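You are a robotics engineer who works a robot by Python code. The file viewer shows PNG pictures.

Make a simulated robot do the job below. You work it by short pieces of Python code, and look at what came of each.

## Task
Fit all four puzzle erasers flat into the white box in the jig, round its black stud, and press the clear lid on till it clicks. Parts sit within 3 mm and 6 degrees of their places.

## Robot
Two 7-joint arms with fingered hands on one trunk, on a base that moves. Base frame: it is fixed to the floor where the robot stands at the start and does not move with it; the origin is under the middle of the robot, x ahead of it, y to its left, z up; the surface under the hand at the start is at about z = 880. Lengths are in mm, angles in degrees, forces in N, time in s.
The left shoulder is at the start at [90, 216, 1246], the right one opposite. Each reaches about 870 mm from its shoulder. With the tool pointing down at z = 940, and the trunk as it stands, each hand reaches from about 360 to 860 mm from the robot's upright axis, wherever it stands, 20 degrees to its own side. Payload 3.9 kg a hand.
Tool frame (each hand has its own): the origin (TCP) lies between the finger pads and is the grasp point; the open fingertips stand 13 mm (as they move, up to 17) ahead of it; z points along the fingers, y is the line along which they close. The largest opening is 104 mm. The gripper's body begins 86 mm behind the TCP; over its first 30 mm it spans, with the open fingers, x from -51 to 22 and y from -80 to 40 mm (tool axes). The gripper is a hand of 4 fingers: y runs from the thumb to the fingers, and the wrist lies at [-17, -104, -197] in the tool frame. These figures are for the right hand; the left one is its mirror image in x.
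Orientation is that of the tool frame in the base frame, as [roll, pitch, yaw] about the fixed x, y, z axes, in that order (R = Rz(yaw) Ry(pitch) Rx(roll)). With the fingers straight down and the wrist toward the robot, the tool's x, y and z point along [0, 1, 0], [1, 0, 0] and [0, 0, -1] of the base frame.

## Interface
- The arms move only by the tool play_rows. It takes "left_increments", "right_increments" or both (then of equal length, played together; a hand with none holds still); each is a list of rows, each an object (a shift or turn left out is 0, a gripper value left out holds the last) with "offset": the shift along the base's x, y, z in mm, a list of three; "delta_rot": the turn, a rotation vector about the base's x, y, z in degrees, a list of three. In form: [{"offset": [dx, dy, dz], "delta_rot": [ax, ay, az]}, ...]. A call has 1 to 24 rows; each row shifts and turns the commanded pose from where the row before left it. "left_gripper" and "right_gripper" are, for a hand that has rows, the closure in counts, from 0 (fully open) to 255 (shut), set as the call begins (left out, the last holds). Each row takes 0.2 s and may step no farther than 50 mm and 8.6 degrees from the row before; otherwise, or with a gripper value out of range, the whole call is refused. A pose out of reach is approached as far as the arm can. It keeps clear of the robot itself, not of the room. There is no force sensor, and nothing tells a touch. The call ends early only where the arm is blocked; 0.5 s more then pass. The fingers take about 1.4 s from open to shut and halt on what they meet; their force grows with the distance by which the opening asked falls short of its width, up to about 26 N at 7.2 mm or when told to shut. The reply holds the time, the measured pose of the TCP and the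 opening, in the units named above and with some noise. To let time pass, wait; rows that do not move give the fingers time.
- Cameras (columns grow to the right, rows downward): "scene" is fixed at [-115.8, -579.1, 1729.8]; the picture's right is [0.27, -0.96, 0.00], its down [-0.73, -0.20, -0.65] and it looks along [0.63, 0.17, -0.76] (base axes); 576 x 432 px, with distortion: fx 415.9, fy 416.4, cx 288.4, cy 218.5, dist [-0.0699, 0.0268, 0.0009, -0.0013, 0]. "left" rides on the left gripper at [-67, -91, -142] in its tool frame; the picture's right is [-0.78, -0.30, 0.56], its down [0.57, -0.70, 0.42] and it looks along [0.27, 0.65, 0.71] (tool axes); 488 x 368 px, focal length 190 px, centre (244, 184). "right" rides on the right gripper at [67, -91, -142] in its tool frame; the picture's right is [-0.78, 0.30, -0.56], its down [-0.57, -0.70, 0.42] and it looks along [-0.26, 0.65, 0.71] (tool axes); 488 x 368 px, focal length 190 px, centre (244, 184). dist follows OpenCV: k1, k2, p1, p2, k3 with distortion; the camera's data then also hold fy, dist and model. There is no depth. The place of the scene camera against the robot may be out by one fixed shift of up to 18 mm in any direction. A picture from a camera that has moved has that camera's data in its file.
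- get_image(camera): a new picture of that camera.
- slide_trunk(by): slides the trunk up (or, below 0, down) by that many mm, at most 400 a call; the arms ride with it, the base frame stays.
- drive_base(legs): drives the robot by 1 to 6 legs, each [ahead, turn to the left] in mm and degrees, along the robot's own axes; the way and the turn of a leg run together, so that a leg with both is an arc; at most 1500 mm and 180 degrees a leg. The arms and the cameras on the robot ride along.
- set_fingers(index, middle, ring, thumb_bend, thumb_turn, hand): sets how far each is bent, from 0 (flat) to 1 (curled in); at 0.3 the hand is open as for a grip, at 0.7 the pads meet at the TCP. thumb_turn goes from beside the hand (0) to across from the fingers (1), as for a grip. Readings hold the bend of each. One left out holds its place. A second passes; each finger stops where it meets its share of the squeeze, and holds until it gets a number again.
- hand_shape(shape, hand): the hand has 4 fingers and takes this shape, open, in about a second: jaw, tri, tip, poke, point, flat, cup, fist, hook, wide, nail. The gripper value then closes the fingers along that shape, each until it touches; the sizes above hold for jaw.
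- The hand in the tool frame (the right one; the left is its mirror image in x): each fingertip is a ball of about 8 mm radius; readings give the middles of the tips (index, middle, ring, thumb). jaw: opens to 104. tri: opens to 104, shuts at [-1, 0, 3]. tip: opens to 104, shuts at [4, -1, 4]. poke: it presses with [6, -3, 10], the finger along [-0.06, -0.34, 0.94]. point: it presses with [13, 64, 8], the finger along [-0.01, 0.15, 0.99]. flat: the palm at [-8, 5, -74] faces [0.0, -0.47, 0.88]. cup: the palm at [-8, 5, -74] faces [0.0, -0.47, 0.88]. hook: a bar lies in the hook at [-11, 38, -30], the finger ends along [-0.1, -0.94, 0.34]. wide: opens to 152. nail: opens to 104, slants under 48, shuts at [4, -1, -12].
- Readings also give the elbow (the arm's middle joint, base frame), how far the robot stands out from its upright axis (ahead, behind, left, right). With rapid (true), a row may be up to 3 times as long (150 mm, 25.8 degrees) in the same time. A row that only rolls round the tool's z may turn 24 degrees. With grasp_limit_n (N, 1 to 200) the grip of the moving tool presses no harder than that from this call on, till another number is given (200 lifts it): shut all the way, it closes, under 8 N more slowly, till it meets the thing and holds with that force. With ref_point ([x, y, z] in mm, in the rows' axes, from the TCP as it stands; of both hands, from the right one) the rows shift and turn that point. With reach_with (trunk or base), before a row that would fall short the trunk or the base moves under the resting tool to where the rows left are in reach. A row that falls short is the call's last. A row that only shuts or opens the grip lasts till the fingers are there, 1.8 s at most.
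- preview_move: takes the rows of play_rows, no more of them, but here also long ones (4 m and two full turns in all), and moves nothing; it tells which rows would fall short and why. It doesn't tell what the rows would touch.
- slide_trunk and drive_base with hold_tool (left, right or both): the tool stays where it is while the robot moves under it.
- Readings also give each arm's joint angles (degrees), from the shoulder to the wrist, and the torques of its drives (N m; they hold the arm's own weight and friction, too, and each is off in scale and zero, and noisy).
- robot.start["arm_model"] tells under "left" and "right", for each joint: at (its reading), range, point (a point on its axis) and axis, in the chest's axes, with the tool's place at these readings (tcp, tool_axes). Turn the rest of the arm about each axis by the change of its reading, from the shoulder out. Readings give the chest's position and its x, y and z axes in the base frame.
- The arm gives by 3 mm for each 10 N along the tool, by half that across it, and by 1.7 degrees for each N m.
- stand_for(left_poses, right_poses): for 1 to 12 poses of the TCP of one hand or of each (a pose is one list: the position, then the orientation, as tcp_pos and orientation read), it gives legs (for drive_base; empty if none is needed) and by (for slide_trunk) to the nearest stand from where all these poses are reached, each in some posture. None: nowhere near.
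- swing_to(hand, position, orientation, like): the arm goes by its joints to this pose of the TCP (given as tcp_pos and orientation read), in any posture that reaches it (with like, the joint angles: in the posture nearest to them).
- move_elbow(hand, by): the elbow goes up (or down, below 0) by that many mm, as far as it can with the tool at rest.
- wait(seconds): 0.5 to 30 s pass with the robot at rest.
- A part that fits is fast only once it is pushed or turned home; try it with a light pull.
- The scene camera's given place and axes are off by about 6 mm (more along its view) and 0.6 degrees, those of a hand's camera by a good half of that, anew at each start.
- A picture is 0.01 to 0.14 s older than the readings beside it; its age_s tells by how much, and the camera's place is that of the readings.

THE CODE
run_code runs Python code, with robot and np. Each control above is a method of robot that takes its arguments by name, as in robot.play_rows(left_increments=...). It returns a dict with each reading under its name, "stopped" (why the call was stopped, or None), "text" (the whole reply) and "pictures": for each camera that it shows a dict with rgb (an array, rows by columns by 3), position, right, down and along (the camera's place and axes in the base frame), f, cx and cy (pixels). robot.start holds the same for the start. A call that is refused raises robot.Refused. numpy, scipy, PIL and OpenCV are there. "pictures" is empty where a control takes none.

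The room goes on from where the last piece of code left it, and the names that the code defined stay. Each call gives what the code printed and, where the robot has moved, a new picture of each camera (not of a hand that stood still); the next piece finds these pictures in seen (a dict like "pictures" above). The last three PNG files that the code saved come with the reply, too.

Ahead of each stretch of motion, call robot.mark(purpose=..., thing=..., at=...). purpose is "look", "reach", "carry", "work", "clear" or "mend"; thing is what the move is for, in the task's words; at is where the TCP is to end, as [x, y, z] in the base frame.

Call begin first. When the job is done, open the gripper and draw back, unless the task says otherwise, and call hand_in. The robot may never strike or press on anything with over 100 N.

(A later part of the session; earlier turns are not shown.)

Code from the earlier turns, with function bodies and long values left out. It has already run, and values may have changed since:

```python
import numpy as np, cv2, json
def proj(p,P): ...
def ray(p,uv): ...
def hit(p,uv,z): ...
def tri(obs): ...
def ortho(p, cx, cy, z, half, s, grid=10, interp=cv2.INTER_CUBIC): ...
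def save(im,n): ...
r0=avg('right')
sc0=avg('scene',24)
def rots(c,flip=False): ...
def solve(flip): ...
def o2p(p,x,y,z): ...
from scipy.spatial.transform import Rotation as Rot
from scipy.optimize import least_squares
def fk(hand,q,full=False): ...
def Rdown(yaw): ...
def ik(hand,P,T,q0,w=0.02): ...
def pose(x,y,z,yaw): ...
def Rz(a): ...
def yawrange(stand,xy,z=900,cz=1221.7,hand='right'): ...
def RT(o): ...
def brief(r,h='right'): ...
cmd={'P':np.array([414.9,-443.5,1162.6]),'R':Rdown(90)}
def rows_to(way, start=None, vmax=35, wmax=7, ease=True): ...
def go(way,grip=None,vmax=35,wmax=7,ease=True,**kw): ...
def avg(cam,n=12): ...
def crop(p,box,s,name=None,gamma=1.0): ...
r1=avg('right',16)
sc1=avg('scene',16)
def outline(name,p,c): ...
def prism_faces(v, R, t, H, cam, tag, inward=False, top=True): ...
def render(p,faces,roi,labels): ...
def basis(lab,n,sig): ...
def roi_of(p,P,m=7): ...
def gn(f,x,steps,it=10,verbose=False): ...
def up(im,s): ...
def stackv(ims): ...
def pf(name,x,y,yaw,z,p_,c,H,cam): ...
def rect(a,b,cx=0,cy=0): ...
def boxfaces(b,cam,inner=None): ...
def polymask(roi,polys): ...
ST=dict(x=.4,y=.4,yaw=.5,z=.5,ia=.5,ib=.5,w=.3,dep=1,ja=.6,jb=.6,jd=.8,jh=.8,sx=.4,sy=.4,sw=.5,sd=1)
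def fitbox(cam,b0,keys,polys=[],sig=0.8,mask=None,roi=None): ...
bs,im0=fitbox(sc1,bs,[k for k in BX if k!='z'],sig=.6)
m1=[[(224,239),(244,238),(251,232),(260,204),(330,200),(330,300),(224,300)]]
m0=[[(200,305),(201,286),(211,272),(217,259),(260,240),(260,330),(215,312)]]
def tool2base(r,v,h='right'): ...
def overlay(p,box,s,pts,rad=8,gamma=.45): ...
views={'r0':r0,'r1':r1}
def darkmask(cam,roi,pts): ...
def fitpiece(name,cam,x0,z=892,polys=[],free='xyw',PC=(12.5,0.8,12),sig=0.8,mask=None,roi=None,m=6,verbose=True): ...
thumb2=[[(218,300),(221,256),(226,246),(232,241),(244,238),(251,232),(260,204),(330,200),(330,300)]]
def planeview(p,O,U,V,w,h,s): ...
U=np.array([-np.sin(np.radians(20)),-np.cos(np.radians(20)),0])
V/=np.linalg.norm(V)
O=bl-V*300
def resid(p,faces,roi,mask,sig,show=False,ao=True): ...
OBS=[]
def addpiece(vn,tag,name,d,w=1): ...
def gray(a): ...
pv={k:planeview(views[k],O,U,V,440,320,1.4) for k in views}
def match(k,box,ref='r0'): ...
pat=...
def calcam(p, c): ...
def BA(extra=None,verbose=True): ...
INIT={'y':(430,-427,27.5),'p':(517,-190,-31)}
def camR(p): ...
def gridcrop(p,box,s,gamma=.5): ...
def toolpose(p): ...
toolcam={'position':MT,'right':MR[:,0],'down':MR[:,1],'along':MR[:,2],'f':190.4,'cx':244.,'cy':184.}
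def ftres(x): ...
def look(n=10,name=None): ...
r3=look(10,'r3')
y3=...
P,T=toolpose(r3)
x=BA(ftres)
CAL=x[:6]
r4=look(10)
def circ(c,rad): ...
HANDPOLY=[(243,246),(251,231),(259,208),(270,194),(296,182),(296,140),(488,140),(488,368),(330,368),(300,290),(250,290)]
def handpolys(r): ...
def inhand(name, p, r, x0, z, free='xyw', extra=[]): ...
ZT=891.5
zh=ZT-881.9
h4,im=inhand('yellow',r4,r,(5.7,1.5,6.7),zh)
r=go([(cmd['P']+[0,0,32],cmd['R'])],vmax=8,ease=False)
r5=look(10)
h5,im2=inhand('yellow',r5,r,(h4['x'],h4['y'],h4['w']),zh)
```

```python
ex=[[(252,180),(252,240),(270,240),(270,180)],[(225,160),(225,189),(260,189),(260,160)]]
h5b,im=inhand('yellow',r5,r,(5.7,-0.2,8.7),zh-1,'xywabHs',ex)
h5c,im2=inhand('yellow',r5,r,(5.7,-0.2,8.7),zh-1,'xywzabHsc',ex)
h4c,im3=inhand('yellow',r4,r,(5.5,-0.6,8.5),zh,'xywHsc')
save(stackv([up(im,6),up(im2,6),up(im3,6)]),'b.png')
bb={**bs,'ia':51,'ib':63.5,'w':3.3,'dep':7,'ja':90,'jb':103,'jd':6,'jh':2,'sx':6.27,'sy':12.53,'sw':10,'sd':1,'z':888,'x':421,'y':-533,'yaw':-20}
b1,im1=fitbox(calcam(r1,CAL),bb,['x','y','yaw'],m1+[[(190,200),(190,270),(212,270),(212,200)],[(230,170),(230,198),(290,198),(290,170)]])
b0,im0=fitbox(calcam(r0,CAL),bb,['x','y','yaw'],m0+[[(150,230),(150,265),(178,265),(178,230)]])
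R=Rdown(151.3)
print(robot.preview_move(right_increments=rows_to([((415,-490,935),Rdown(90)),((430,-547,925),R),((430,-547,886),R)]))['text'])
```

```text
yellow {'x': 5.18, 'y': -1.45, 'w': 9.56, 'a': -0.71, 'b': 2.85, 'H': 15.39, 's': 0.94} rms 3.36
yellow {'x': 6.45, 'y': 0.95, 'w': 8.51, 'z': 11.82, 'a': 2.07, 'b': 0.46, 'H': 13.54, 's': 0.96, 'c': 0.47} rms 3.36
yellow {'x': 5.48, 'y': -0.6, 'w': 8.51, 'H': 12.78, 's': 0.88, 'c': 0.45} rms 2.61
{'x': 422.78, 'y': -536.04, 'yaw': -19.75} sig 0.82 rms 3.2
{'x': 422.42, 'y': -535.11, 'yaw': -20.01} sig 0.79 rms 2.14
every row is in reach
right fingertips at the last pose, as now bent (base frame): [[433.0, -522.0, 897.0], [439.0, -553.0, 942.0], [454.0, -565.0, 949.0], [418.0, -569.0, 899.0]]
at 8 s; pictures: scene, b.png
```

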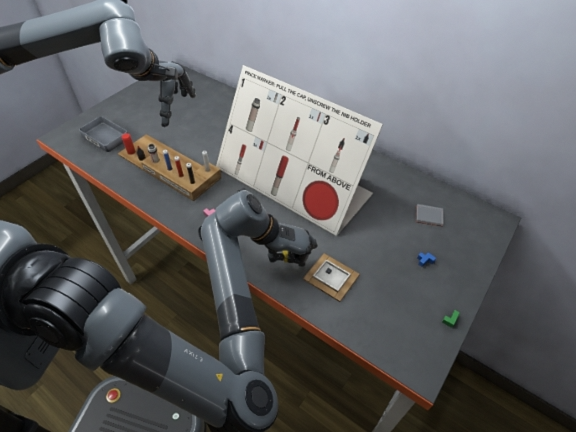

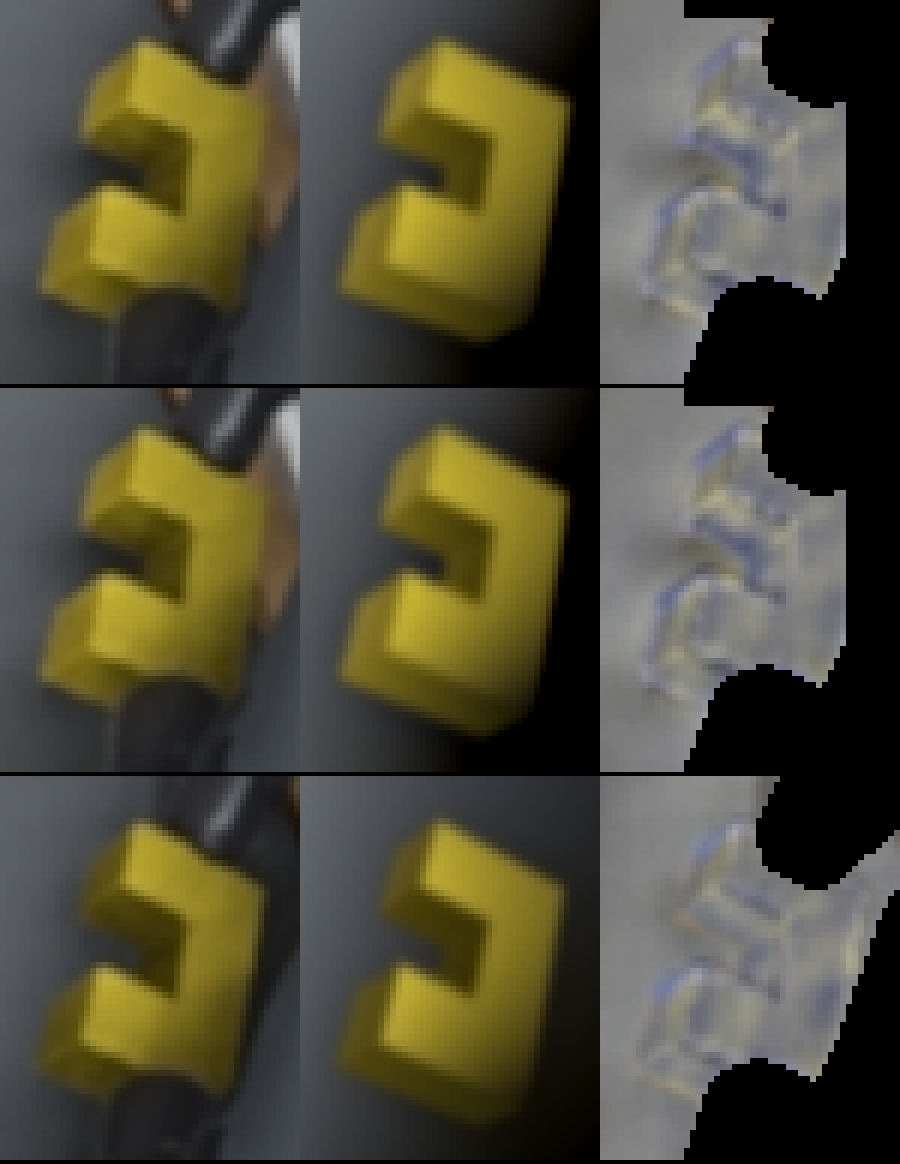

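```python
BOX={**bb,'x':422.6,'y':-535.5,'yaw':-19.9}
PT=12.53
PLACE={'yellow':((1,-1),180),'pink':((-1,0.5),0),'blue':((-0.5,-1),-90),'green':((0.5,1.5),180)}
def target(name,off=(0,0)):
    (a,b),w=PLACE[name];return (Rz(BOX['yaw'])@[a*PT+off[0],b*PT+off[1],0]+[BOX['x'],BOX['y'],0])[:2],BOX['yaw']+w
def tcp_for(name,h,off=(0,0)):
    c,w=target(name,off);psi=w-h['w'];return c-(Rz(psi)@[h['x'],h['y'],0])[:2],psi
H=dict(x=5.6,y=-0.4,w=8.7,z=9.2)
xy,psi=tcp_for('yellow',H,(-0.7,0));print(xy,psi)
robot.mark(purpose='carry',thing='yellow eraser',at=[float(xy[0]),float(xy[1]),886])
r=go([((420,-495,935),Rdown(80)),((*xy,925),Rdown(psi-8)),((*xy,912),Rdown(psi))],wmax=8)
r6=look(12,'r6');rd6=r
crop(r6,(160,150,300,310),6,'a.png',.7)
```

```text
[ 434.1838807  -554.34036791] 151.4
t 12.4 stopped None pos [433.9, -553.4, 913.5] ori [180.0, 0.2, 151.4] open 31.3 tips [[8.6, 22.5, -10.6], [-11.4, -2.0, -56.6], [-29.7, -5.5, -62.3], [0.1, -26.3, -12.8]] elbow [78.6, -499.0, 1136.8] q [-5.9, 72.5, 11.1, 82.0, 107.8, -82.3, -75.8] chest [-0.2, -0.3, 1221.2]
tool [ 434.84 -555.1   911.46] [-179.96    0.28  151.37] cmd [ 434.18 -554.34  912.  ]
at 12 s; pictures: scene, right, a.png
```

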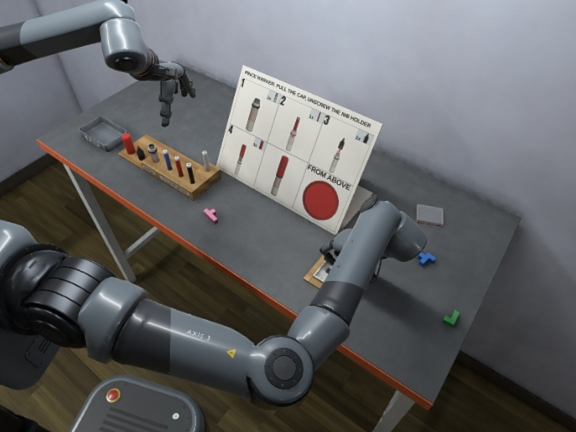

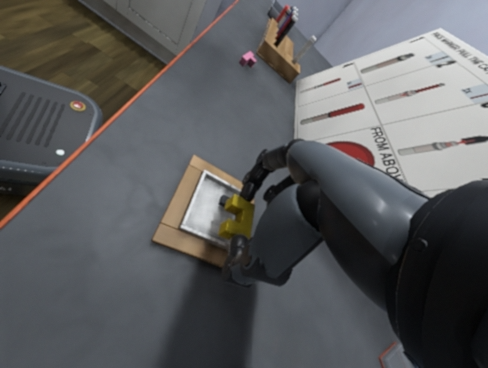

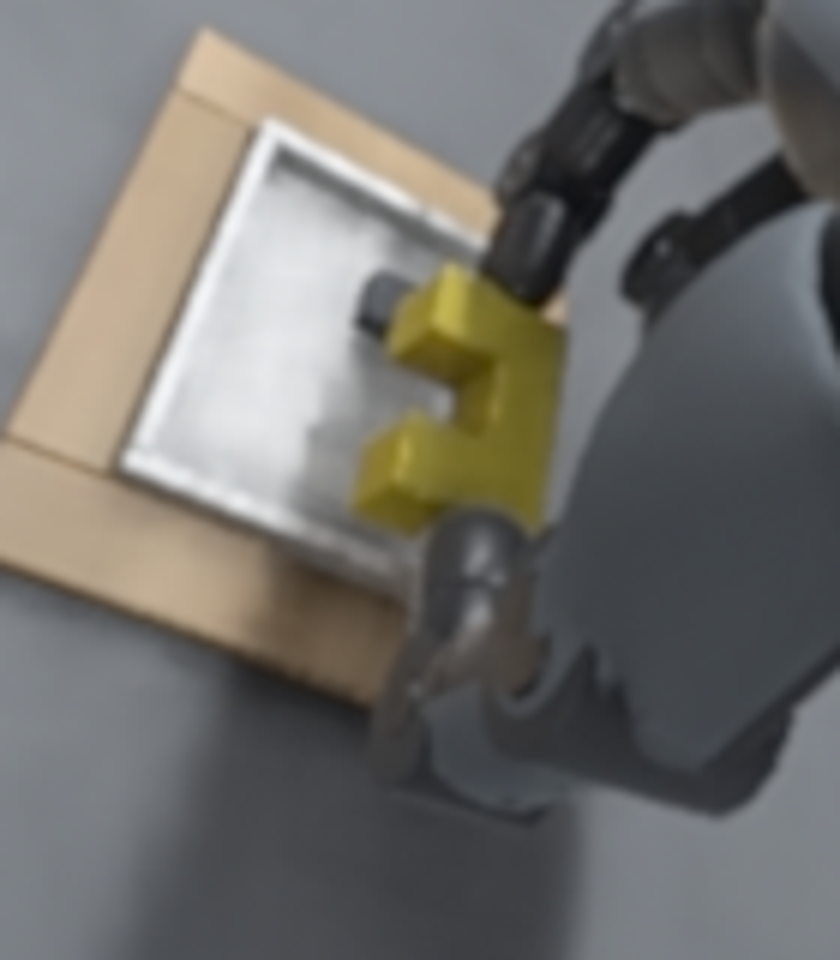

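```python
def piecepoly(name,h,grow=2.0):
    Fl=np.diag([1,-1,-1.]);tc=calcam(toolcam,CAL)
    o=outline(name,PT,-2*grow);P=np.c_[o,np.zeros(len(o))]@Rz(h['w']).T+[h['x'],h['y'],h['z']]
    T=proj(tc,(P+[0,0,1])@Fl);B=proj(tc,(P-[0,0,15])@Fl)
    return [T,B]+[np.array([T[i-1],T[i],B[i],B[i-1]]) for i in range(len(T))]
pol=handpolys(r)+piecepoly('yellow',H)+[[(206,245),(200,310),(300,310),(300,245)]]
c6=calcam(r6,CAL)
b6,im=fitbox(c6,BOX,['x','y','yaw'],pol)
b6b,im2=fitbox(c6,b6,['x','y','yaw','ib','w','dep','ja','jb','jd','jh','sd','sw'],pol)
save(stackv([up(im,3),up(im2,3)]),'a.png')
save(gridcrop(r6,(170,160,250,260),12,.9),'b.png')
```

```text
{'x': 424.98, 'y': -532.87, 'yaw': -19.85} sig 1.35 rms 5.86
{'x': 425.68, 'y': -532.67, 'yaw': -19.86, 'ib': 62.29, 'w': 3.94, 'dep': 8.42, 'ja': 90.42, 'jb': 101.85, 'jd': 6.58, 'jh': 17.45, 'sd': 1.15, 'sw': 8.91} sig 0.93 rms 5.66
at 12 s; pictures: a.png, b.png
```

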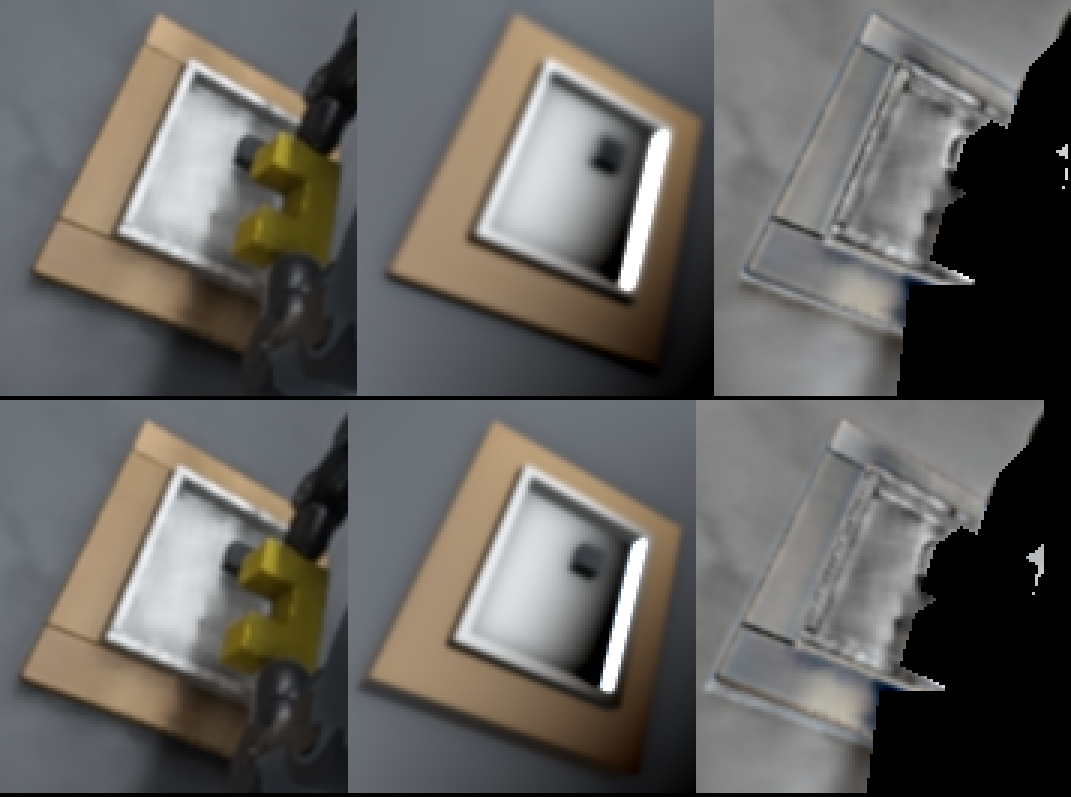

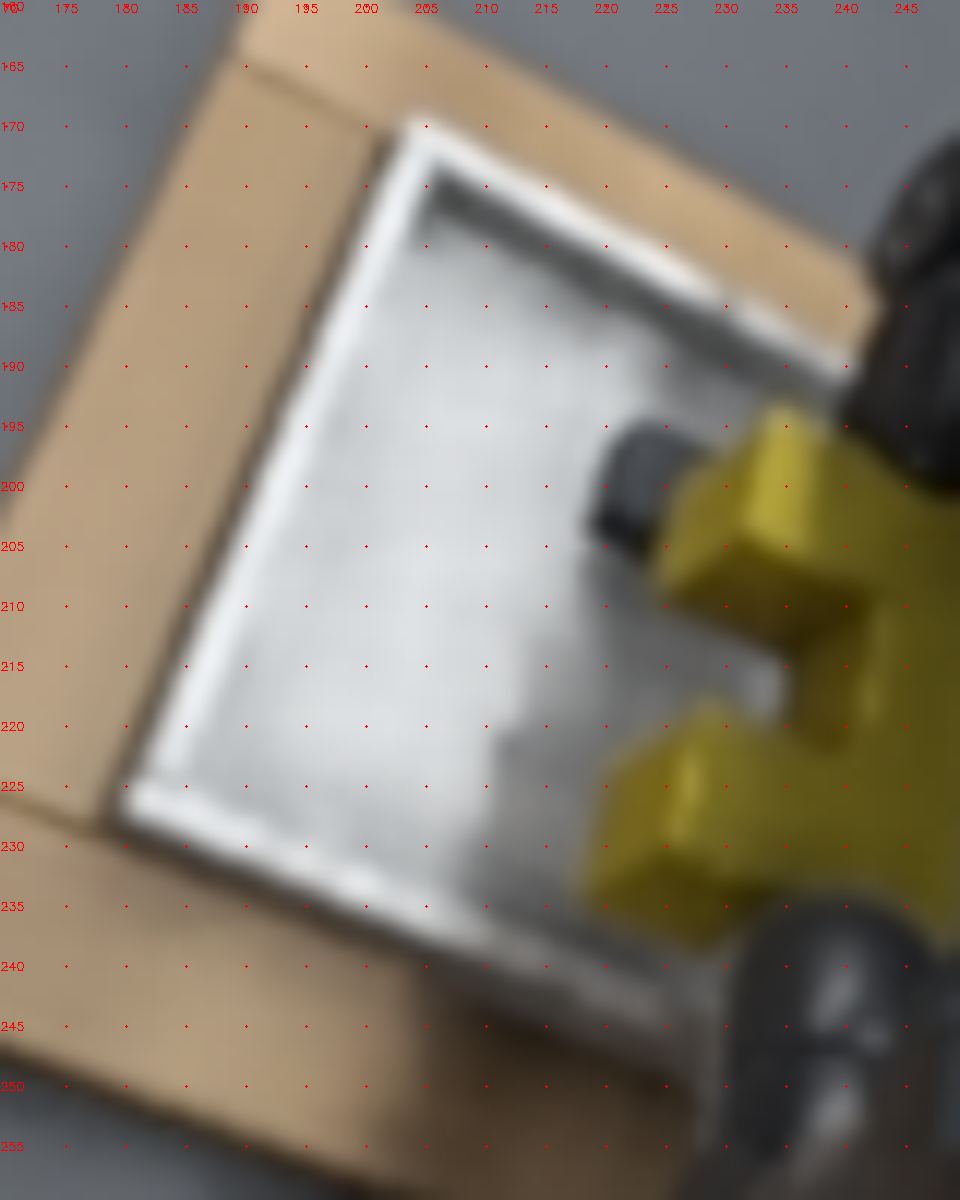

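```python
views['r5']=r5
def boxfaces2(b,cam,inner=None): return boxfaces(b,cam,inner)[-0:][[f[0].startswith('jig') for f in boxfaces(b,cam,inner)].count(True):]
def boxring(cam,b,grow):
    o=rect(b['ia']+2*b['w']+2*grow,b['ib']+2*b['w']+2*grow);return proj(cam,np.c_[o,np.zeros(4)]@Rz(b['yaw']).T+[b['x'],b['y'],b['z']-1.5])
def fitbox2(cam,b0,keys,polys=[],sig=0.8,grow=7,verbose=True):
    ring=boxring(cam,b0,grow);roi=(int(ring[:,0].min()),int(ring[:,1].min()),int(ring[:,0].max())+1,int(ring[:,1].max())+1)
    mask=polymask(roi,polys)&~polymask(roi,[ring])
    mk=lambda v:{**b0,**dict(zip(keys,v))}
    def F(b):
        f=boxfaces(b,cam);return [q for q in f if not q[0].startswith('jig')]
    v,e=gn(lambda v:resid(cam,F(mk(v)),roi,mask,v[-1]),[b0[k] for k in keys]+[sig],[ST[k] for k in keys]+[.1],15)
    b=mk(v)
    if verbose:print({k:round(float(b[k]),2) for k in keys},'sig',round(v[-1],2),'rms',round(e,2))
    return b,resid(cam,F(b),roi,mask,v[-1],True)
sh6=[[(212,215),(203,240),(200,270),(260,270),(260,215)],[(221,170),(222,192),(245,200),(245,170)],[(217,207),(208,235),(230,235),(230,207)]]
B6={**BOX,'x':425,'y':-532.8,'jd':4.5,'w':2.8,'ib':64}
b6,im=fitbox2(c6,B6,['x','y','yaw','ib','w','dep','jd','sd','sw'],pol+sh6)
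c1=calcam(r1,CAL);c0=calcam(r0,CAL)
b1,im1=fitbox2(c1,{**b6,'x':422.7,'y':-536},['x','y','yaw','w','dep','jd','sd','sw'],m1)
b0,im0=fitbox2(c0,{**b6,'x':422.5,'y':-535},['x','y','yaw','ia','w','dep','sd','sw'],m0)
bs2,ims=fitbox2(sc1,{**b6,'x':442,'y':-532.5,'yaw':-20.8},['x','y','yaw','ia','ib','w','dep','jd','sd','sw'],[],.55)
save(stackv([up(im,4),up(im1,4),up(im0,5),up(ims,6)]),'a.png')
pv.update({k:planeview(views[k],O,U,V,440,320,1.4) for k in ['r3','r5','r6']})
save(np.clip(np.vstack([np.hstack([pv[k] for k in kk]) for kk in (('r0','r6'),('r3','r5'))]),0,255).astype(np.uint8),'b.png')
```

```text
{'x': 425.46, 'y': -532.64, 'yaw': -19.88, 'ib': 62.62, 'w': 3.46, 'dep': 8.72, 'jd': 8.22, 'sd': -0.97, 'sw': 9.19} sig 0.8 rms 4.02
{'x': 422.63, 'y': -535.65, 'yaw': -19.97, 'w': 3.49, 'dep': 6.58, 'jd': 7.39, 'sd': -0.32, 'sw': 9.61} sig 0.76 rms 2.39
{'x': 422.63, 'y': -535.19, 'yaw': -20.18, 'ia': 50.19, 'w': 3.87, 'dep': 6.68, 'sd': 1.0, 'sw': 10.01} sig 0.72 rms 2.84
{'x': 441.87, 'y': -532.34, 'yaw': -20.87, 'ia': 51.79, 'ib': 64.87, 'w': 3.16, 'dep': 6.16, 'jd': 6.85, 'sd': -0.11, 'sw': 10.34} sig 0.61 rms 3.76
at 12 s; pictures: a.png, b.png
```

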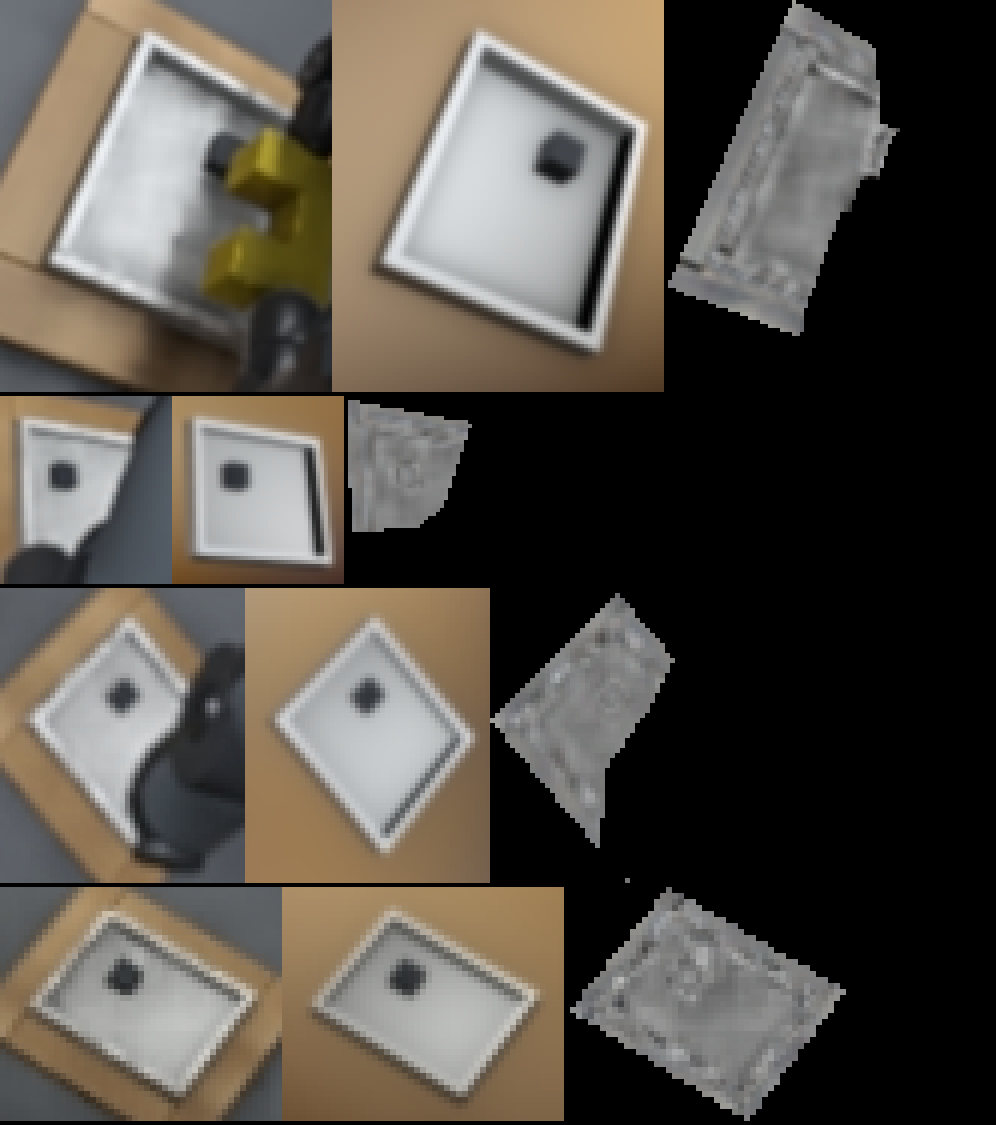

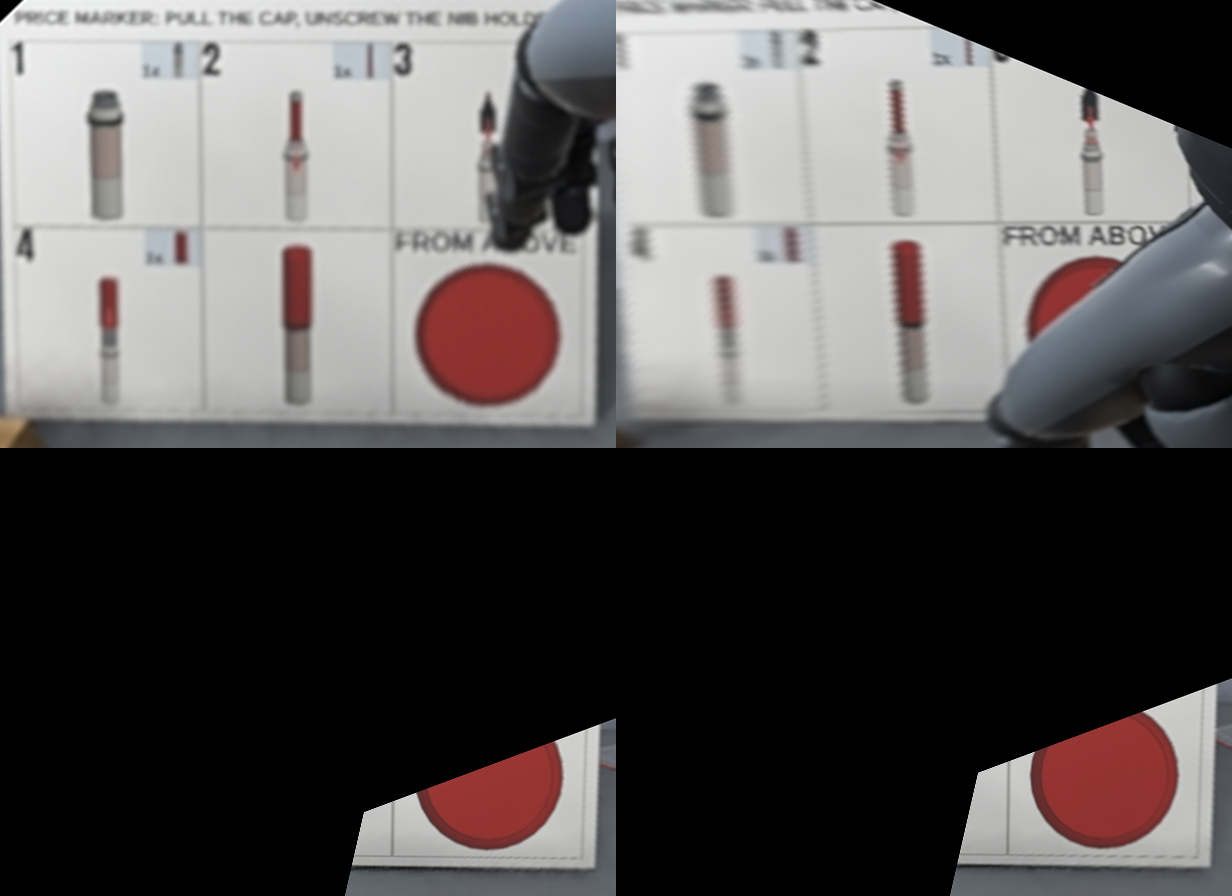

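```python
def match(k,box,ref='r0',m=16):
    x0,y0,x1,y1=box;T=gray(pv[ref])[y0:y1,x0:x1];G=gray(pv[k])
    xa,ya=max(x0-m,0),max(y0-m,0)
    res=cv2.matchTemplate(G[ya:y1+m,xa:x1+m],T,cv2.TM_CCOEFF_NORMED);_,_,_,loc=cv2.minMaxLoc(res)
    Wm=np.array([[1,0,xa+loc[0]],[0,1,ya+loc[1]]],np.float32)
    cc,Wm=cv2.findTransformECC(T,G,Wm,cv2.MOTION_TRANSLATION,(3,100,1e-5),None,1)
    return Wm[:,2]-[x0,y0],cc
def addcard(n,box,vs,w=1):
    c=np.array([(box[0]+box[2])/2,(box[1]+box[3])/2])
    for k in vs:
        d,cc=(np.zeros(2),1) if k=='r0' else match(k,box)
        q=(c+d)/1.4;OBS.append((k,('pt',n),proj(views[k],O+q[0]*U+q[1]*V),w))
        if k!='r0':print(n,k,np.round(d/1.4,2),round(cc,3))
for n in ['cap','capb','m1','m4']: addcard(n,pat[n][0],['r6'],.7)
addcard('pen2',(272,84,322,175),['r0','l0','r6'],.7)
for n in ['circ_ll','circ_lr','corner']: addcard(n,pat[n][0],['r3','r5'])
def addbox(vn,cam,b,idx,w=1):
    o=rect(b['ia']+b['w'],b['ib']+b['w']);P=np.c_[o,np.zeros(4)]@Rz(b['yaw']).T+[b['x'],b['y'],b['z']]
    for i in idx: OBS.append((vn,('box',i),proj(cam,P[i]),w))
addbox('r6',c6,b6,[1,2],1.5);addbox('r1',c1,b1,[0],1.5);addbox('r0',c0,b0,[0,1],1.)
for vn,cam,b in [('r6',c6,b6),('r1',c1,b1),('r0',c0,b0)]:
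    OBS.append((vn,('stud',),proj(cam,Rz(b['yaw'])@[b['sx'],b['sy'],-b['sd']]+[b['x'],b['y'],b['z']]),0.4))
def BA(sp=0.01,sr=0.002):
    pts=sorted({o[1][1] for o in OBS if o[1][0]=='pt'});pcs=sorted({o[1][1] for o in OBS if o[1][0]=='piece'});vs=sorted({o[0] for o in OBS})
    x0=[0]*12+[892,12.5]+[423,-534,890,-20,54,67]
    for n in pts: x0+=list(tri([(views[o[0]],o[2]) for o in OBS if o[1]==('pt',n)])[0])
    for n in pcs: x0+=list(INIT[n])
    iv=len(x0);x0+=[0]*6*len(vs)
    sc=np.array([sp]*3+[sr]*3)
    def f(x,det=False):
        cams={k:calcam(views[k],(x[:6] if k[0]=='r' else x[6:12])+x[iv+6*j:iv+6*j+6]*sc) for j,k in enumerate(vs)};out=[]
        for vn,ft,uv,w in OBS:
            if ft[0]=='pt': i=20+3*pts.index(ft[1]);P=x[i:i+3]
            elif ft[0]=='box': P=Rz(x[17])@np.r_[rect(x[18],x[19])[ft[1]],0]+x[14:17]
            elif ft[0]=='stud': P=Rz(x[17])@[x[13]/2,x[13],0]+x[14:17]
            else:
                i=20+3*len(pts)+3*pcs.index(ft[1]);o=outline(ft[2],x[13],0)[ft[3]];P=Rz(x[i+2])@np.r_[o,0]+[x[i],x[i+1],x[12]]
            out+=list(w*(proj(cams[vn],P)-uv)/0.2)
            if det and ft[0] in('box','stud'):print(vn,ft,(proj(cams[vn],P)-uv).round(2))
        out+=list(x[:3]/2.5)+list(x[3:6]/0.3)+list(x[6:9]/2.5)+list(x[9:12]/0.3)+list(ftres(x))+list(x[iv:])+[(x[19]-x[18]-x[13])/0.2]
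        return np.array(out)
    s=least_squares(f,x0,loss='soft_l1',f_scale=2);C=np.sqrt(np.diag(np.linalg.inv(s.jac.T@s.jac)))
    print('right',s.x[:6].round(2),C[:6].round(2));print('ztop,pitch',s.x[12:14].round(2),C[12:14].round(2),'cost',round(s.cost,1),'n',len(s.fun)-len(x0))
    print('box',s.x[14:20].round(2),C[14:20].round(2));f(s.x,True)
    i=20+3*len(pts);print({n:s.x[i+3*j:i+3*j+3].round(2).tolist() for j,n in enumerate(pcs)})
    if sp>.05:print({k:(s.x[iv+6*j:iv+6*j+6]*sc).round(2).tolist() for j,k in enumerate(vs)})
    return s.x
np.set_printoptions(suppress=True,linewidth=160)
xa=BA();xb=BA(0.5,0.08)
```

```text
cap r6 [-4.32 -3.73] 0.991
capb r6 [-1.38 -1.76] 0.98
m1 r6 [-8.73 -5.08] 0.961
m4 r6 [ 0.6 -1. ] 0.968
pen2 l0 [ 5.88 -7.23] 0.987
pen2 r6 [-10.06  -6.81] 0.974
circ_ll r3 [ 1.17 -2.11] 0.978
circ_ll r5 [-0.33 -4.32] 0.996
circ_lr r3 [ 1.1  -3.61] 0.996
circ_lr r5 [ 0.75 -4.49] 0.997
corner r3 [ 0.51 -4.41] 0.985
corner r5 [ 0.21 -5.27] 0.985
right [ 2.18 -0.92 -0.14  0.02  0.21 -0.28] [0.4  0.48 0.6  0.09 0.08 0.11]
ztop,pitch [891.76  12.58] [0.67 0.03] cost 88.1 n 152
box [ 423.17 -533.64  891.11  -19.8    53.11   65.5 ] [0.18 0.16 0.66 0.21 0.3  0.25]
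r6 ('box', 1) [ 0.05 -0.08]
r6 ('box', 2) [-0.03  0.07]
r1 ('box', 0) [0.03 0.15]
r0 ('box', 0) [-0.12 -0.09]
r0 ('box', 1) [ 0.23 -0.29]
r6 ('stud',) [-0.58  0.09]
r1 ('stud',) [-0.18 -0.14]
r0 ('stud',) [ 0.13 -0.44]
{'p': [515.83, -192.79, -31.44], 'y': [429.91, -430.22, 27.65]}
right [ 2.76  0.02 -0.86  0.25  0.06  0.  ] [0.46 0.66 0.85 0.15 0.12 0.16]
ztop,pitch [893.69  12.54] [0.88 0.04] cost 37.4 n 152
box [ 423.61 -533.21  890.21  -19.89   53.73   66.22] [0.41 0.42 0.84 0.24 0.32 0.32]
r6 ('box', 1) [ 0.02 -0.03]
r6 ('box', 2) [-0.    0.01]
r1 ('box', 0) [-0.02  0.  ]
r0 ('box', 0) [-0.06  0.02]
r0 ('box', 1) [ 0.12 -0.01]
r6 ('stud',) [-0.59  0.15]
r1 ('stud',) [ 0.01 -0.13]
r0 ('stud',) [ 0.23 -0.11]
{'p': [516.83, -191.25, -31.4], 'y': [430.24, -428.63, 27.55]}
{'l0': [0.07, 0.05, 0.02, -0.01, -0.0, 0.02], 'r0': [0.31, -0.05, -0.1, 0.01, 0.05, -0.01], 'r1': [-0.44, 0.12, 0.08, -0.03, -0.03, 0.03], 'r2': [-0.11, -0.02, 0.1, 0.01, 0.01, -0.03], 'r3': [0.23, -0.32, -0.92, 0.04, -0.08, 0.02], 'r5': [-0.11, 0.26, 0.75, -0.02, 0.02, -0.04], 'r6': [-0.03, -0.07, -0.17, 0.01, 0.02, 0.04]}
at 12 s; pictures: none, as the robot has not moved
```

```python
OBS=[o for o in OBS if not (o[0]=='r3' and o[1]==('pt','circ_ll'))]
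sc2=avg('scene',16);views['s']=sc1
ys,_=fitpiece('yellow',sc1,(452.5,-425.1,26.8),z=890,free='xywps',PC=(12.8,.6,13),sig=.6)
ps,_=fitpiece('pink',sc0,(547,-181,-32),z=890,free='xywps',PC=(12.8,.6,13),sig=.6)
addpiece('s','y','yellow',ys);addpiece('s','p','pink',ps)
addbox('s',sc1,bs2,[0,1,2,3],1.5)
scs={**sc1,'position':sc1['position']+[-15,-3,-12]}
pv['s']=planeview(scs,O,U,V,440,320,1.4)
save(np.clip(np.hstack([pv['r0'],pv['s']]),0,255).astype(np.uint8),'a.png')
views['s']=scs
for n in ['cap','m1','m4','circ_up','corner','circ_lr']: addcard(n,pat[n][0],['s'],.7)
addcard('pen2',(272,84,322,175),['s'],.7)
views['s']=sc1
import inspect
def BA(sp=0.01,sr=0.002,det=False):
    pts=sorted({o[1][1] for o in OBS if o[1][0]=='pt'});pcs=sorted({o[1][1] for o in OBS if o[1][0]=='piece'});vs=sorted({o[0] for o in OBS})
    x0=[0]*12+[892,12.5]+[423,-534,890,-20,54,67]
    for n in pts: x0+=list(tri([(views[o[0]],o[2]) for o in OBS if o[1]==('pt',n)])[0])
    for n in pcs: x0+=list(INIT[n])
    iv=len(x0);x0+=[0]*6*len(vs)
    sc=np.array([sp]*3+[sr]*3);ssc=np.array([12.]*3+[.6]*3)
    def cs(x,j,k): return x[iv+6*j:iv+6*j+6]*ssc if k=='s' else (x[:6] if k[0]=='r' else x[6:12])+x[iv+6*j:iv+6*j+6]*sc
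    def f(x,det=False):
        cams={k:calcam(views[k],cs(x,j,k)) for j,k in enumerate(vs)};out=[]
        for vn,ft,uv,w in OBS:
            if ft[0]=='pt': i=20+3*pts.index(ft[1]);P=x[i:i+3]
            elif ft[0]=='box': P=Rz(x[17])@np.r_[rect(x[18],x[19])[ft[1]],0]+x[14:17]
            elif ft[0]=='stud': P=Rz(x[17])@[x[13]/2,x[13],0]+x[14:17]
            else:
                i=20+3*len(pts)+3*pcs.index(ft[1]);o=outline(ft[2],x[13],0)[ft[3]];P=Rz(x[i+2])@np.r_[o,0]+[x[i],x[i+1],x[12]]
            e=proj(cams[vn],P)-uv;out+=list(w*e/0.2)
            if det and np.abs(e).max()>.35:print(vn,ft,e.round(2))
        out+=list(x[:3]/2.5)+list(x[3:6]/0.3)+list(x[6:9]/2.5)+list(x[9:12]/0.3)+list(ftres(x))+list(x[iv:])+[(x[19]-x[18]-x[13])/0.2]
        return np.array(out)
    s=least_squares(f,x0,loss='soft_l1',f_scale=2);Cv=np.linalg.inv(s.jac.T@s.jac);C=np.sqrt(np.diag(Cv))
    print('right',s.x[:6].round(2),C[:6].round(2));print('ztop,pitch',s.x[12:14].round(2),C[12:14].round(2),'cost',round(s.cost,1),'n',len(s.fun)-len(x0))
    print('box',s.x[14:20].round(2),C[14:20].round(2),'top-rim',round(s.x[12]-s.x[16],2),round(np.sqrt(Cv[12,12]+Cv[16,16]-2*Cv[12,16]),2));f(s.x,True)
    i=20+3*len(pts);print({n:s.x[i+3*j:i+3*j+3].round(2).tolist() for j,n in enumerate(pcs)})
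    if sp>.05:print({k:(s.x[iv+6*j:iv+6*j+6]*sc).round(2).tolist() for j,k in enumerate(vs) if k!='s'})
    return s.x,{k:cs(s.x,j,k) for j,k in enumerate(vs)}
xa,ca=BA();xb,cb=BA(0.5,0.08);print(cb['s'])
```

```text
yellow {'x': 452.48, 'y': -425.16, 'w': 26.91, 'p': 12.89, 's': 0.62} rms 2.72
pink {'x': 547.1, 'y': -181.14, 'w': -32.51, 'p': 12.99, 's': 0.58} rms 2.58
cap s [ 4.87 -7.55] 0.996
m1 s [ 6.36 -9.39] 0.995
m4 s [  4.45 -10.44] 0.995
circ_up s [ 3.75 -4.82] 0.999
corner s [ 3.5  -3.73] 0.994
circ_lr s [ 4.99 -4.04] 0.996
pen2 s [ 6.02 -6.38] 0.995
right [ 2.35 -0.43 -0.82  0.19  0.15 -0.25] [0.39 0.46 0.56 0.08 0.08 0.11]
ztop,pitch [892.91  12.55] [0.64 0.03] cost 75.4 n 204
box [ 423.28 -533.57  890.81  -19.8    53.58   65.97] [0.18 0.15 0.65 0.19 0.23 0.21] top-rim 2.1 0.36
r1 ('piece', 'y', 'yellow', 0) [-0.44  0.15]
r1 ('piece', 'y', 'yellow', 1) [-0.41  0.15]
r1 ('piece', 'y', 'yellow', 2) [-0.39  0.12]
r1 ('piece', 'y', 'yellow', 3) [-0.4   0.11]
r1 ('piece', 'y', 'yellow', 4) [-0.41  0.13]
r1 ('piece', 'y', 'yellow', 5) [-0.42  0.13]
r1 ('piece', 'y', 'yellow', 6) [-0.42  0.11]
r1 ('piece', 'y', 'yellow', 7) [-0.43  0.11]
r1 ('pt', 'circ_ll') [-0.41 -0.17]
r3 ('piece', 'y', 'yellow', 0) [ 0.1  -0.39]
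r3 ('piece', 'y', 'yellow', 7) [ 0.36 -0.17]
r5 ('pt', 'circ_ll') [0.48 0.54]
r3 ('pt', 'circ_lr') [ 0.07 -0.42]
r5 ('pt', 'circ_lr') [0.06 0.66]
r5 ('pt', 'corner') [0.03 0.59]
r6 ('stud',) [-0.54  0.24]
{'p': [515.58, -191.88, -31.34], 'y': [430.1, -429.33, 27.72]}
right [ 2.72 -0.08 -0.9   0.25  0.08  0.04] [0.45 0.63 0.8  0.14 0.11 0.15]
ztop,pitch [894.02  12.51] [0.79 0.04] cost 22.9 n 204
box [ 423.59 -533.08  890.24  -19.96   53.8    66.28] [0.4  0.4  0.8  0.22 0.24 0.25] top-rim 3.78 0.43
r6 ('stud',) [-0.59  0.2 ]
{'p': [517.05, -191.27, -31.45], 'y': [430.38, -428.51, 27.51]}
{'l0': [0.08, 0.05, 0.01, -0.0, -0.0, 0.02], 'r0': [0.32, -0.09, -0.05, 0.01, 0.05, -0.01], 'r1': [-0.42, 0.08, 0.06, -0.02, -0.04, 0.02], 'r2': [-0.02, -0.12, -0.1, 0.01, -0.01, -0.04], 'r3': [0.08, -0.22, -0.15, 0.06, -0.02, 0.0], 'r5': [-0.06, 0.28, 0.33, -0.05, -0.0, -0.01], 'r6': [-0.07, -0.11, -0.22, 0.02, 0.02, 0.04]}
[-2.84359652  5.70098441  9.38088538 -0.63611467 -0.07437911 -0.87635194]
at 12 s; pictures: a.png
```

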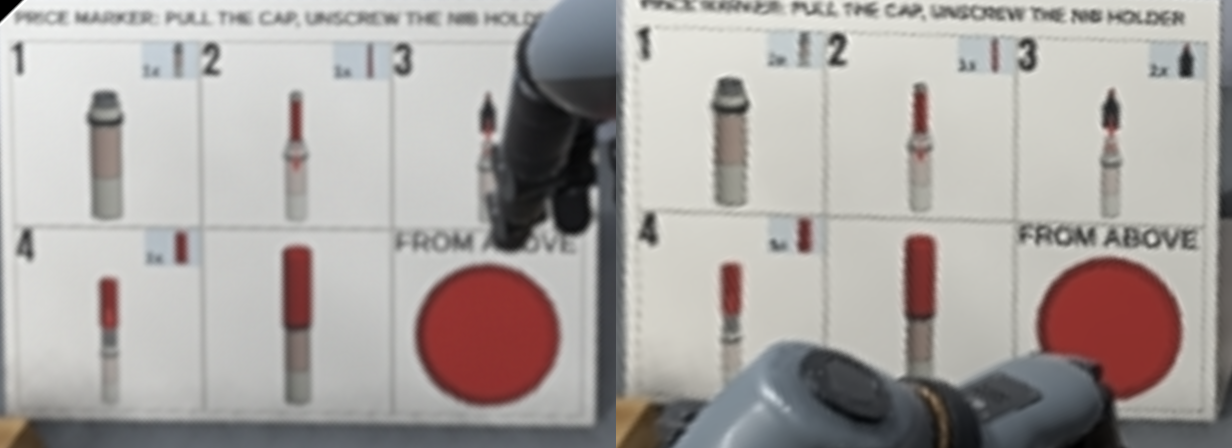

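```python
CAL=xb[:6];SCAL=cb['s'];LCAL=xb[6:12];PT=12.5;ZT=894.0;HH=14.0
BOX={**b6,'x':xb[14],'y':xb[15],'z':890.2,'yaw':-19.96,'ia':50.8,'ib':63.3,'w':3.0,'dep':8,'jd':7,'sd':0,'sw':9.8,'sx':6.25,'sy':12.5}
FL=np.diag([1,-1,-1.])
def handcam(p):
    tc=calcam(toolcam,CAL);return {**tc,'rgb':p['rgb'],**{k:FL@tc[k] for k in['position','right','down','along']}}
def inhand(name,p,r,x0,z,free='xyw',extra=[]):
    return fitpiece(name,handcam(p),x0,z=z,polys=handpolys(r)+extra,free=free,PC=(12.5,0.5,14))
rg4={'right_fingertips':[[9.8,22.3,-12.6],0,0,[0.1,-26.3,-12.8]]};rg4['right_fingertips']=[rg4['right_fingertips'][i] for i in (0,0,0,3)]
h4,_=inhand('yellow',r4,rg4,(6.5,1,8.5),12.1)
h4,_=inhand('yellow',r4,rg4,(6.5,1,8.5),12.1,'xywzab')
h5,_=inhand('yellow',r5,r,(6.5,1,8.5),11.6,'xywab',ex)
h5,_=inhand('yellow',r5,r,(6.5,1,8.5),11.6,'xywzab',ex)
a5=crop(r5,(210,185,265,250),10,None,.7);a6=crop(r6,(210,185,265,250),10,None,.5)
def drawpiece(a,cam,name,d,box,s,col=(255,0,0),H=14,c=0.6):
    Rm=Rot.from_euler('xyz',[d.get('a',0),d.get('b',0),d['w']],degrees=True).as_matrix()
    for l,P in prism_faces(outline(name,12.5,c),Rm,np.array([d['x'],d['y'],d['z']]),H,np.asarray(cam['position']),''):
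        cv2.polylines(a,[np.round(((proj(cam,P)-box[:2]+.5)*s-.5)*8).astype(np.int32)],True,col,1,cv2.LINE_AA,3)
    return a
h5,_=inhand('yellow',r5,r,(6.5,1,8.5),11.6,'xywab',ex)
save(np.hstack([drawpiece(a.copy(),handcam(r5),'yellow',h5,(210,185),10) for a in (a5,a6)]),'a.png')
def measbox(p,pol,x0=None):
    b,im=fitbox2(calcam(p,CAL),{**BOX,**(x0 or {})},['x','y','yaw'],pol);return b,im
def err(name,p,h,b,off=(0,0)):
    # error of the held piece (bottom middle) against its place, in box axes
    P,T=toolpose(p);Rm=Rot.from_euler('xyz',[h.get('a',0),h.get('b',0),h['w']],degrees=True).as_matrix()
    Rw=T@FL@Rm;c=P+T@FL@np.array([h['x'],h['y'],h['z']]);bot=c-Rw[:,2]*HH
    (a_,b_),w=PLACE[name];loc=lambda X:(Rz(-b['yaw'])@(X-[b['x'],b['y'],b['z']]))-[a_*PT+off[0],b_*PT+off[1],0]
    dw=(np.degrees(np.arctan2(Rw[1,0],Rw[0,0]))-b['yaw']-w+180)%360-180
    print('top',loc(c).round(2),'bottom',loc(bot).round(2),'dyaw',round(dw,2));return loc(bot),dw
b6,im=measbox(r6,pol+sh6);e,dw=err('yellow',r6,h5,b6)
```

```text
yellow {'x': 6.64, 'y': 1.38, 'w': 8.46} rms 2.56
yellow {'x': 6.71, 'y': 1.33, 'w': 8.43, 'z': 12.3, 'a': 0.36, 'b': 1.67} rms 2.45
yellow {'x': 6.53, 'y': 1.08, 'w': 9.04, 'a': 0.46, 'b': 1.13} rms 3.37
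yellow {'x': 6.79, 'y': 1.45, 'w': 8.8, 'z': 12.25, 'a': 0.49, 'b': 1.36} rms 3.36
yellow {'x': 6.53, 'y': 1.08, 'w': 9.04, 'a': 0.46, 'b': 1.13} rms 3.37
{'x': 423.39, 'y': -533.41, 'yaw': -20.03} sig 0.94 rms 4.24
top [-0.99 -4.03 32.83] bottom [-0.65 -4.16 18.84] dyaw 0.44
at 12 s; pictures: a.png
```

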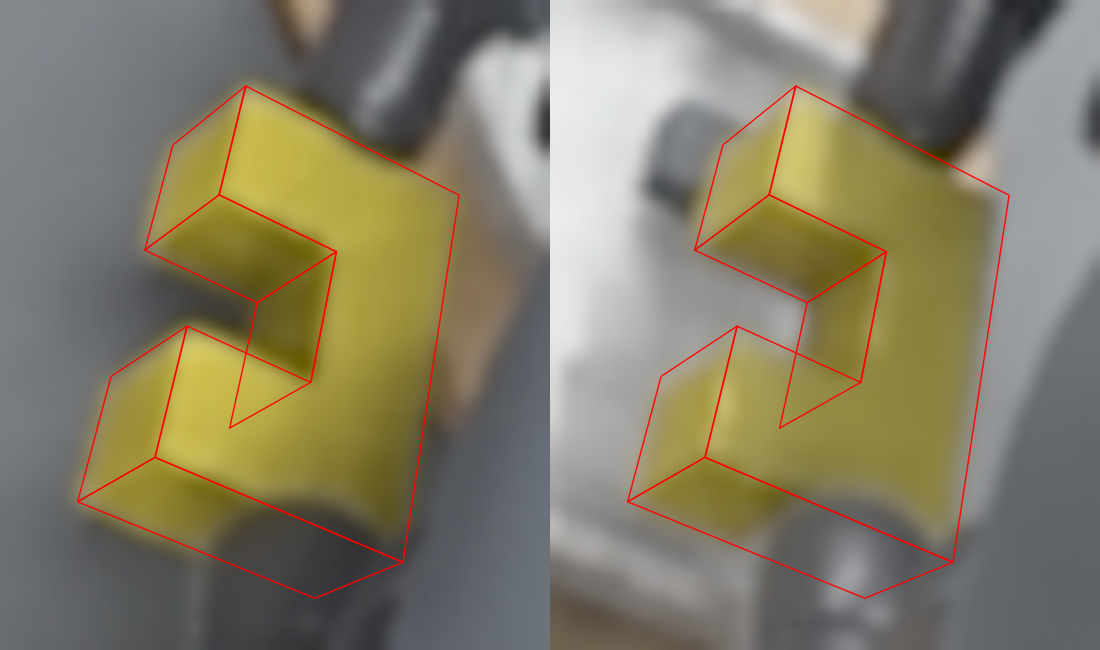

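```python
H={**h5,'x':6.66,'y':1.27,'z':11.9,'w':8.9,'a':.5,'b':.5}
def nudge(e,dw,want,vmax=10,h=None,**kw):
    d=Rz(BOX['yaw'])@(np.array(want,float)-e);R=Rz(-dw)@cmd['R']
    h=h or H;hp=FL@[h['x'],h['y'],0];d=d+cmd['R']@hp-R@hp
    return go([(cmd['P']+d,R)],vmax=vmax,**kw)
e,dw=err('yellow',r6,H,b6)
r=nudge(e,dw,(-0.7,0.3,2.5),vmax=7)
r7=look(12,'r7')
crop(r7,(170,150,290,290),7,'a.png',.7)
```

```text
top [-1.15 -4.2  33.13] bottom [-0.96 -4.34 19.13] dyaw 0.29
t 13.6 stopped None pos [435.7, -548.2, 895.6] ori [-180.0, 0.3, 151.3] open 31.3 tips [[9.4, 22.2, -11.7], [-11.4, -2.0, -56.6], [-29.7, -5.5, -62.3], [0.8, -26.3, -12.1]] elbow [81.8, -496.8, 1127.8] q [-5.0, 70.9, 9.2, 81.7, 106.4, -81.0, -76.3] chest [-0.2, -0.3, 1221.2]
tool [ 437.27 -550.27  896.08] [179.97   0.29 151.19] cmd [ 436.01 -550.1   895.37]
at 14 s; pictures: scene, right, a.png
```

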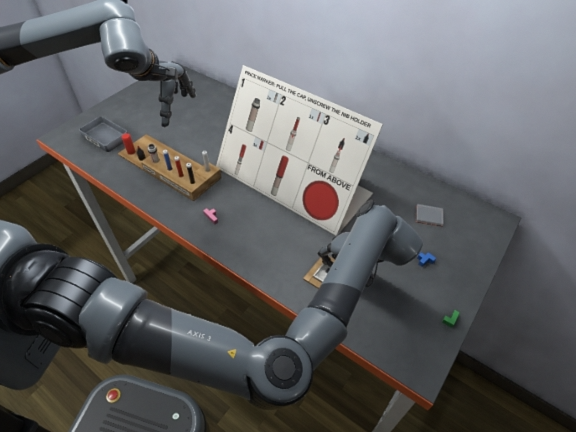

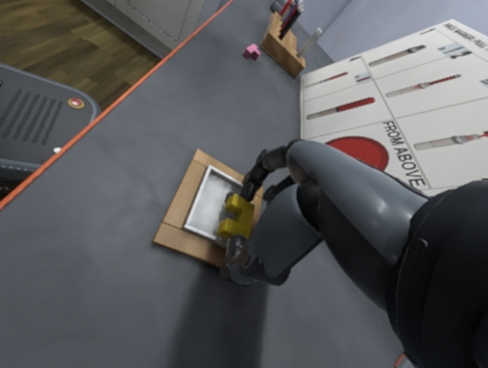

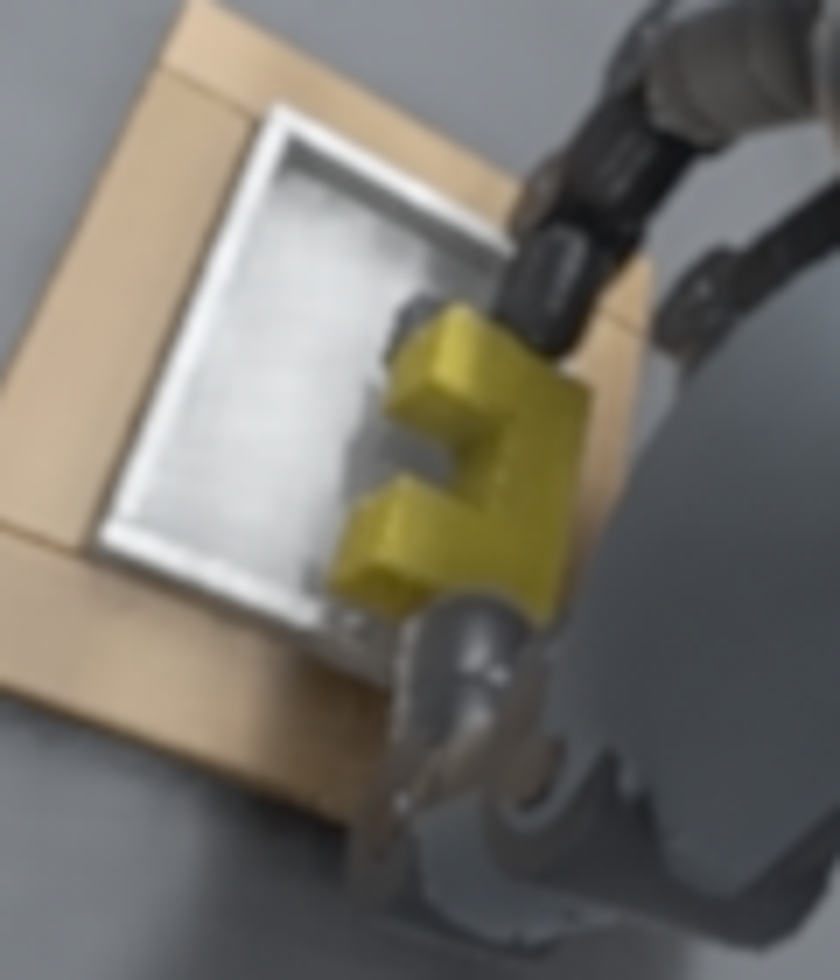

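```python
def drawbox(a,cam,b,box,s,col=(0,0,255)):
    for o in (rect(b['ia'],b['ib']),rect(b['ia']+2*b['w'],b['ib']+2*b['w']),rect(b['sw'],b['sw'],b['sx'],b['sy'])):
        P=np.c_[o,np.zeros(4)]@Rz(b['yaw']).T+[b['x'],b['y'],b['z']]
        cv2.polylines(a,[np.round(((proj(cam,P)-box[:2]+.5)*s-.5)*8).astype(np.int32)],True,col,1,cv2.LINE_AA,3)
    return a
sh7=[[(222,204),(214,228),(210,240),(205,270),(260,270),(260,204)],[(232,170),(228,192),(245,200),(255,170)]]
pol7=handpolys(r)+piecepoly('yellow',H)+sh7
b7,im=measbox(r7,pol7);e,dw=err('yellow',r7,H,b7)
b7z,_=fitbox2(calcam(r7,CAL),b7,['x','y','yaw','z','w','dep','jd'],pol7)
a=crop(r7,(175,155,275,265),9,None,.7).copy()
drawpiece(a,handcam(r7),'yellow',H,(175,155),9);drawbox(a,calcam(r7,CAL),b7,(175,155),9);save(a,'a.png');save(up(im,4),'b.png')
```

```text
{'x': 424.28, 'y': -532.06, 'yaw': -19.92} sig 0.96 rms 5.0
top [-0.92 -0.42 17.74] bottom [-0.73 -0.55  3.75] dyaw 0.01
{'x': 424.29, 'y': -532.29, 'yaw': -19.92, 'z': 890.95, 'w': 3.29, 'dep': 8.66, 'jd': 8.41} sig 0.83 rms 4.27
at 14 s; pictures: a.png, b.png
```

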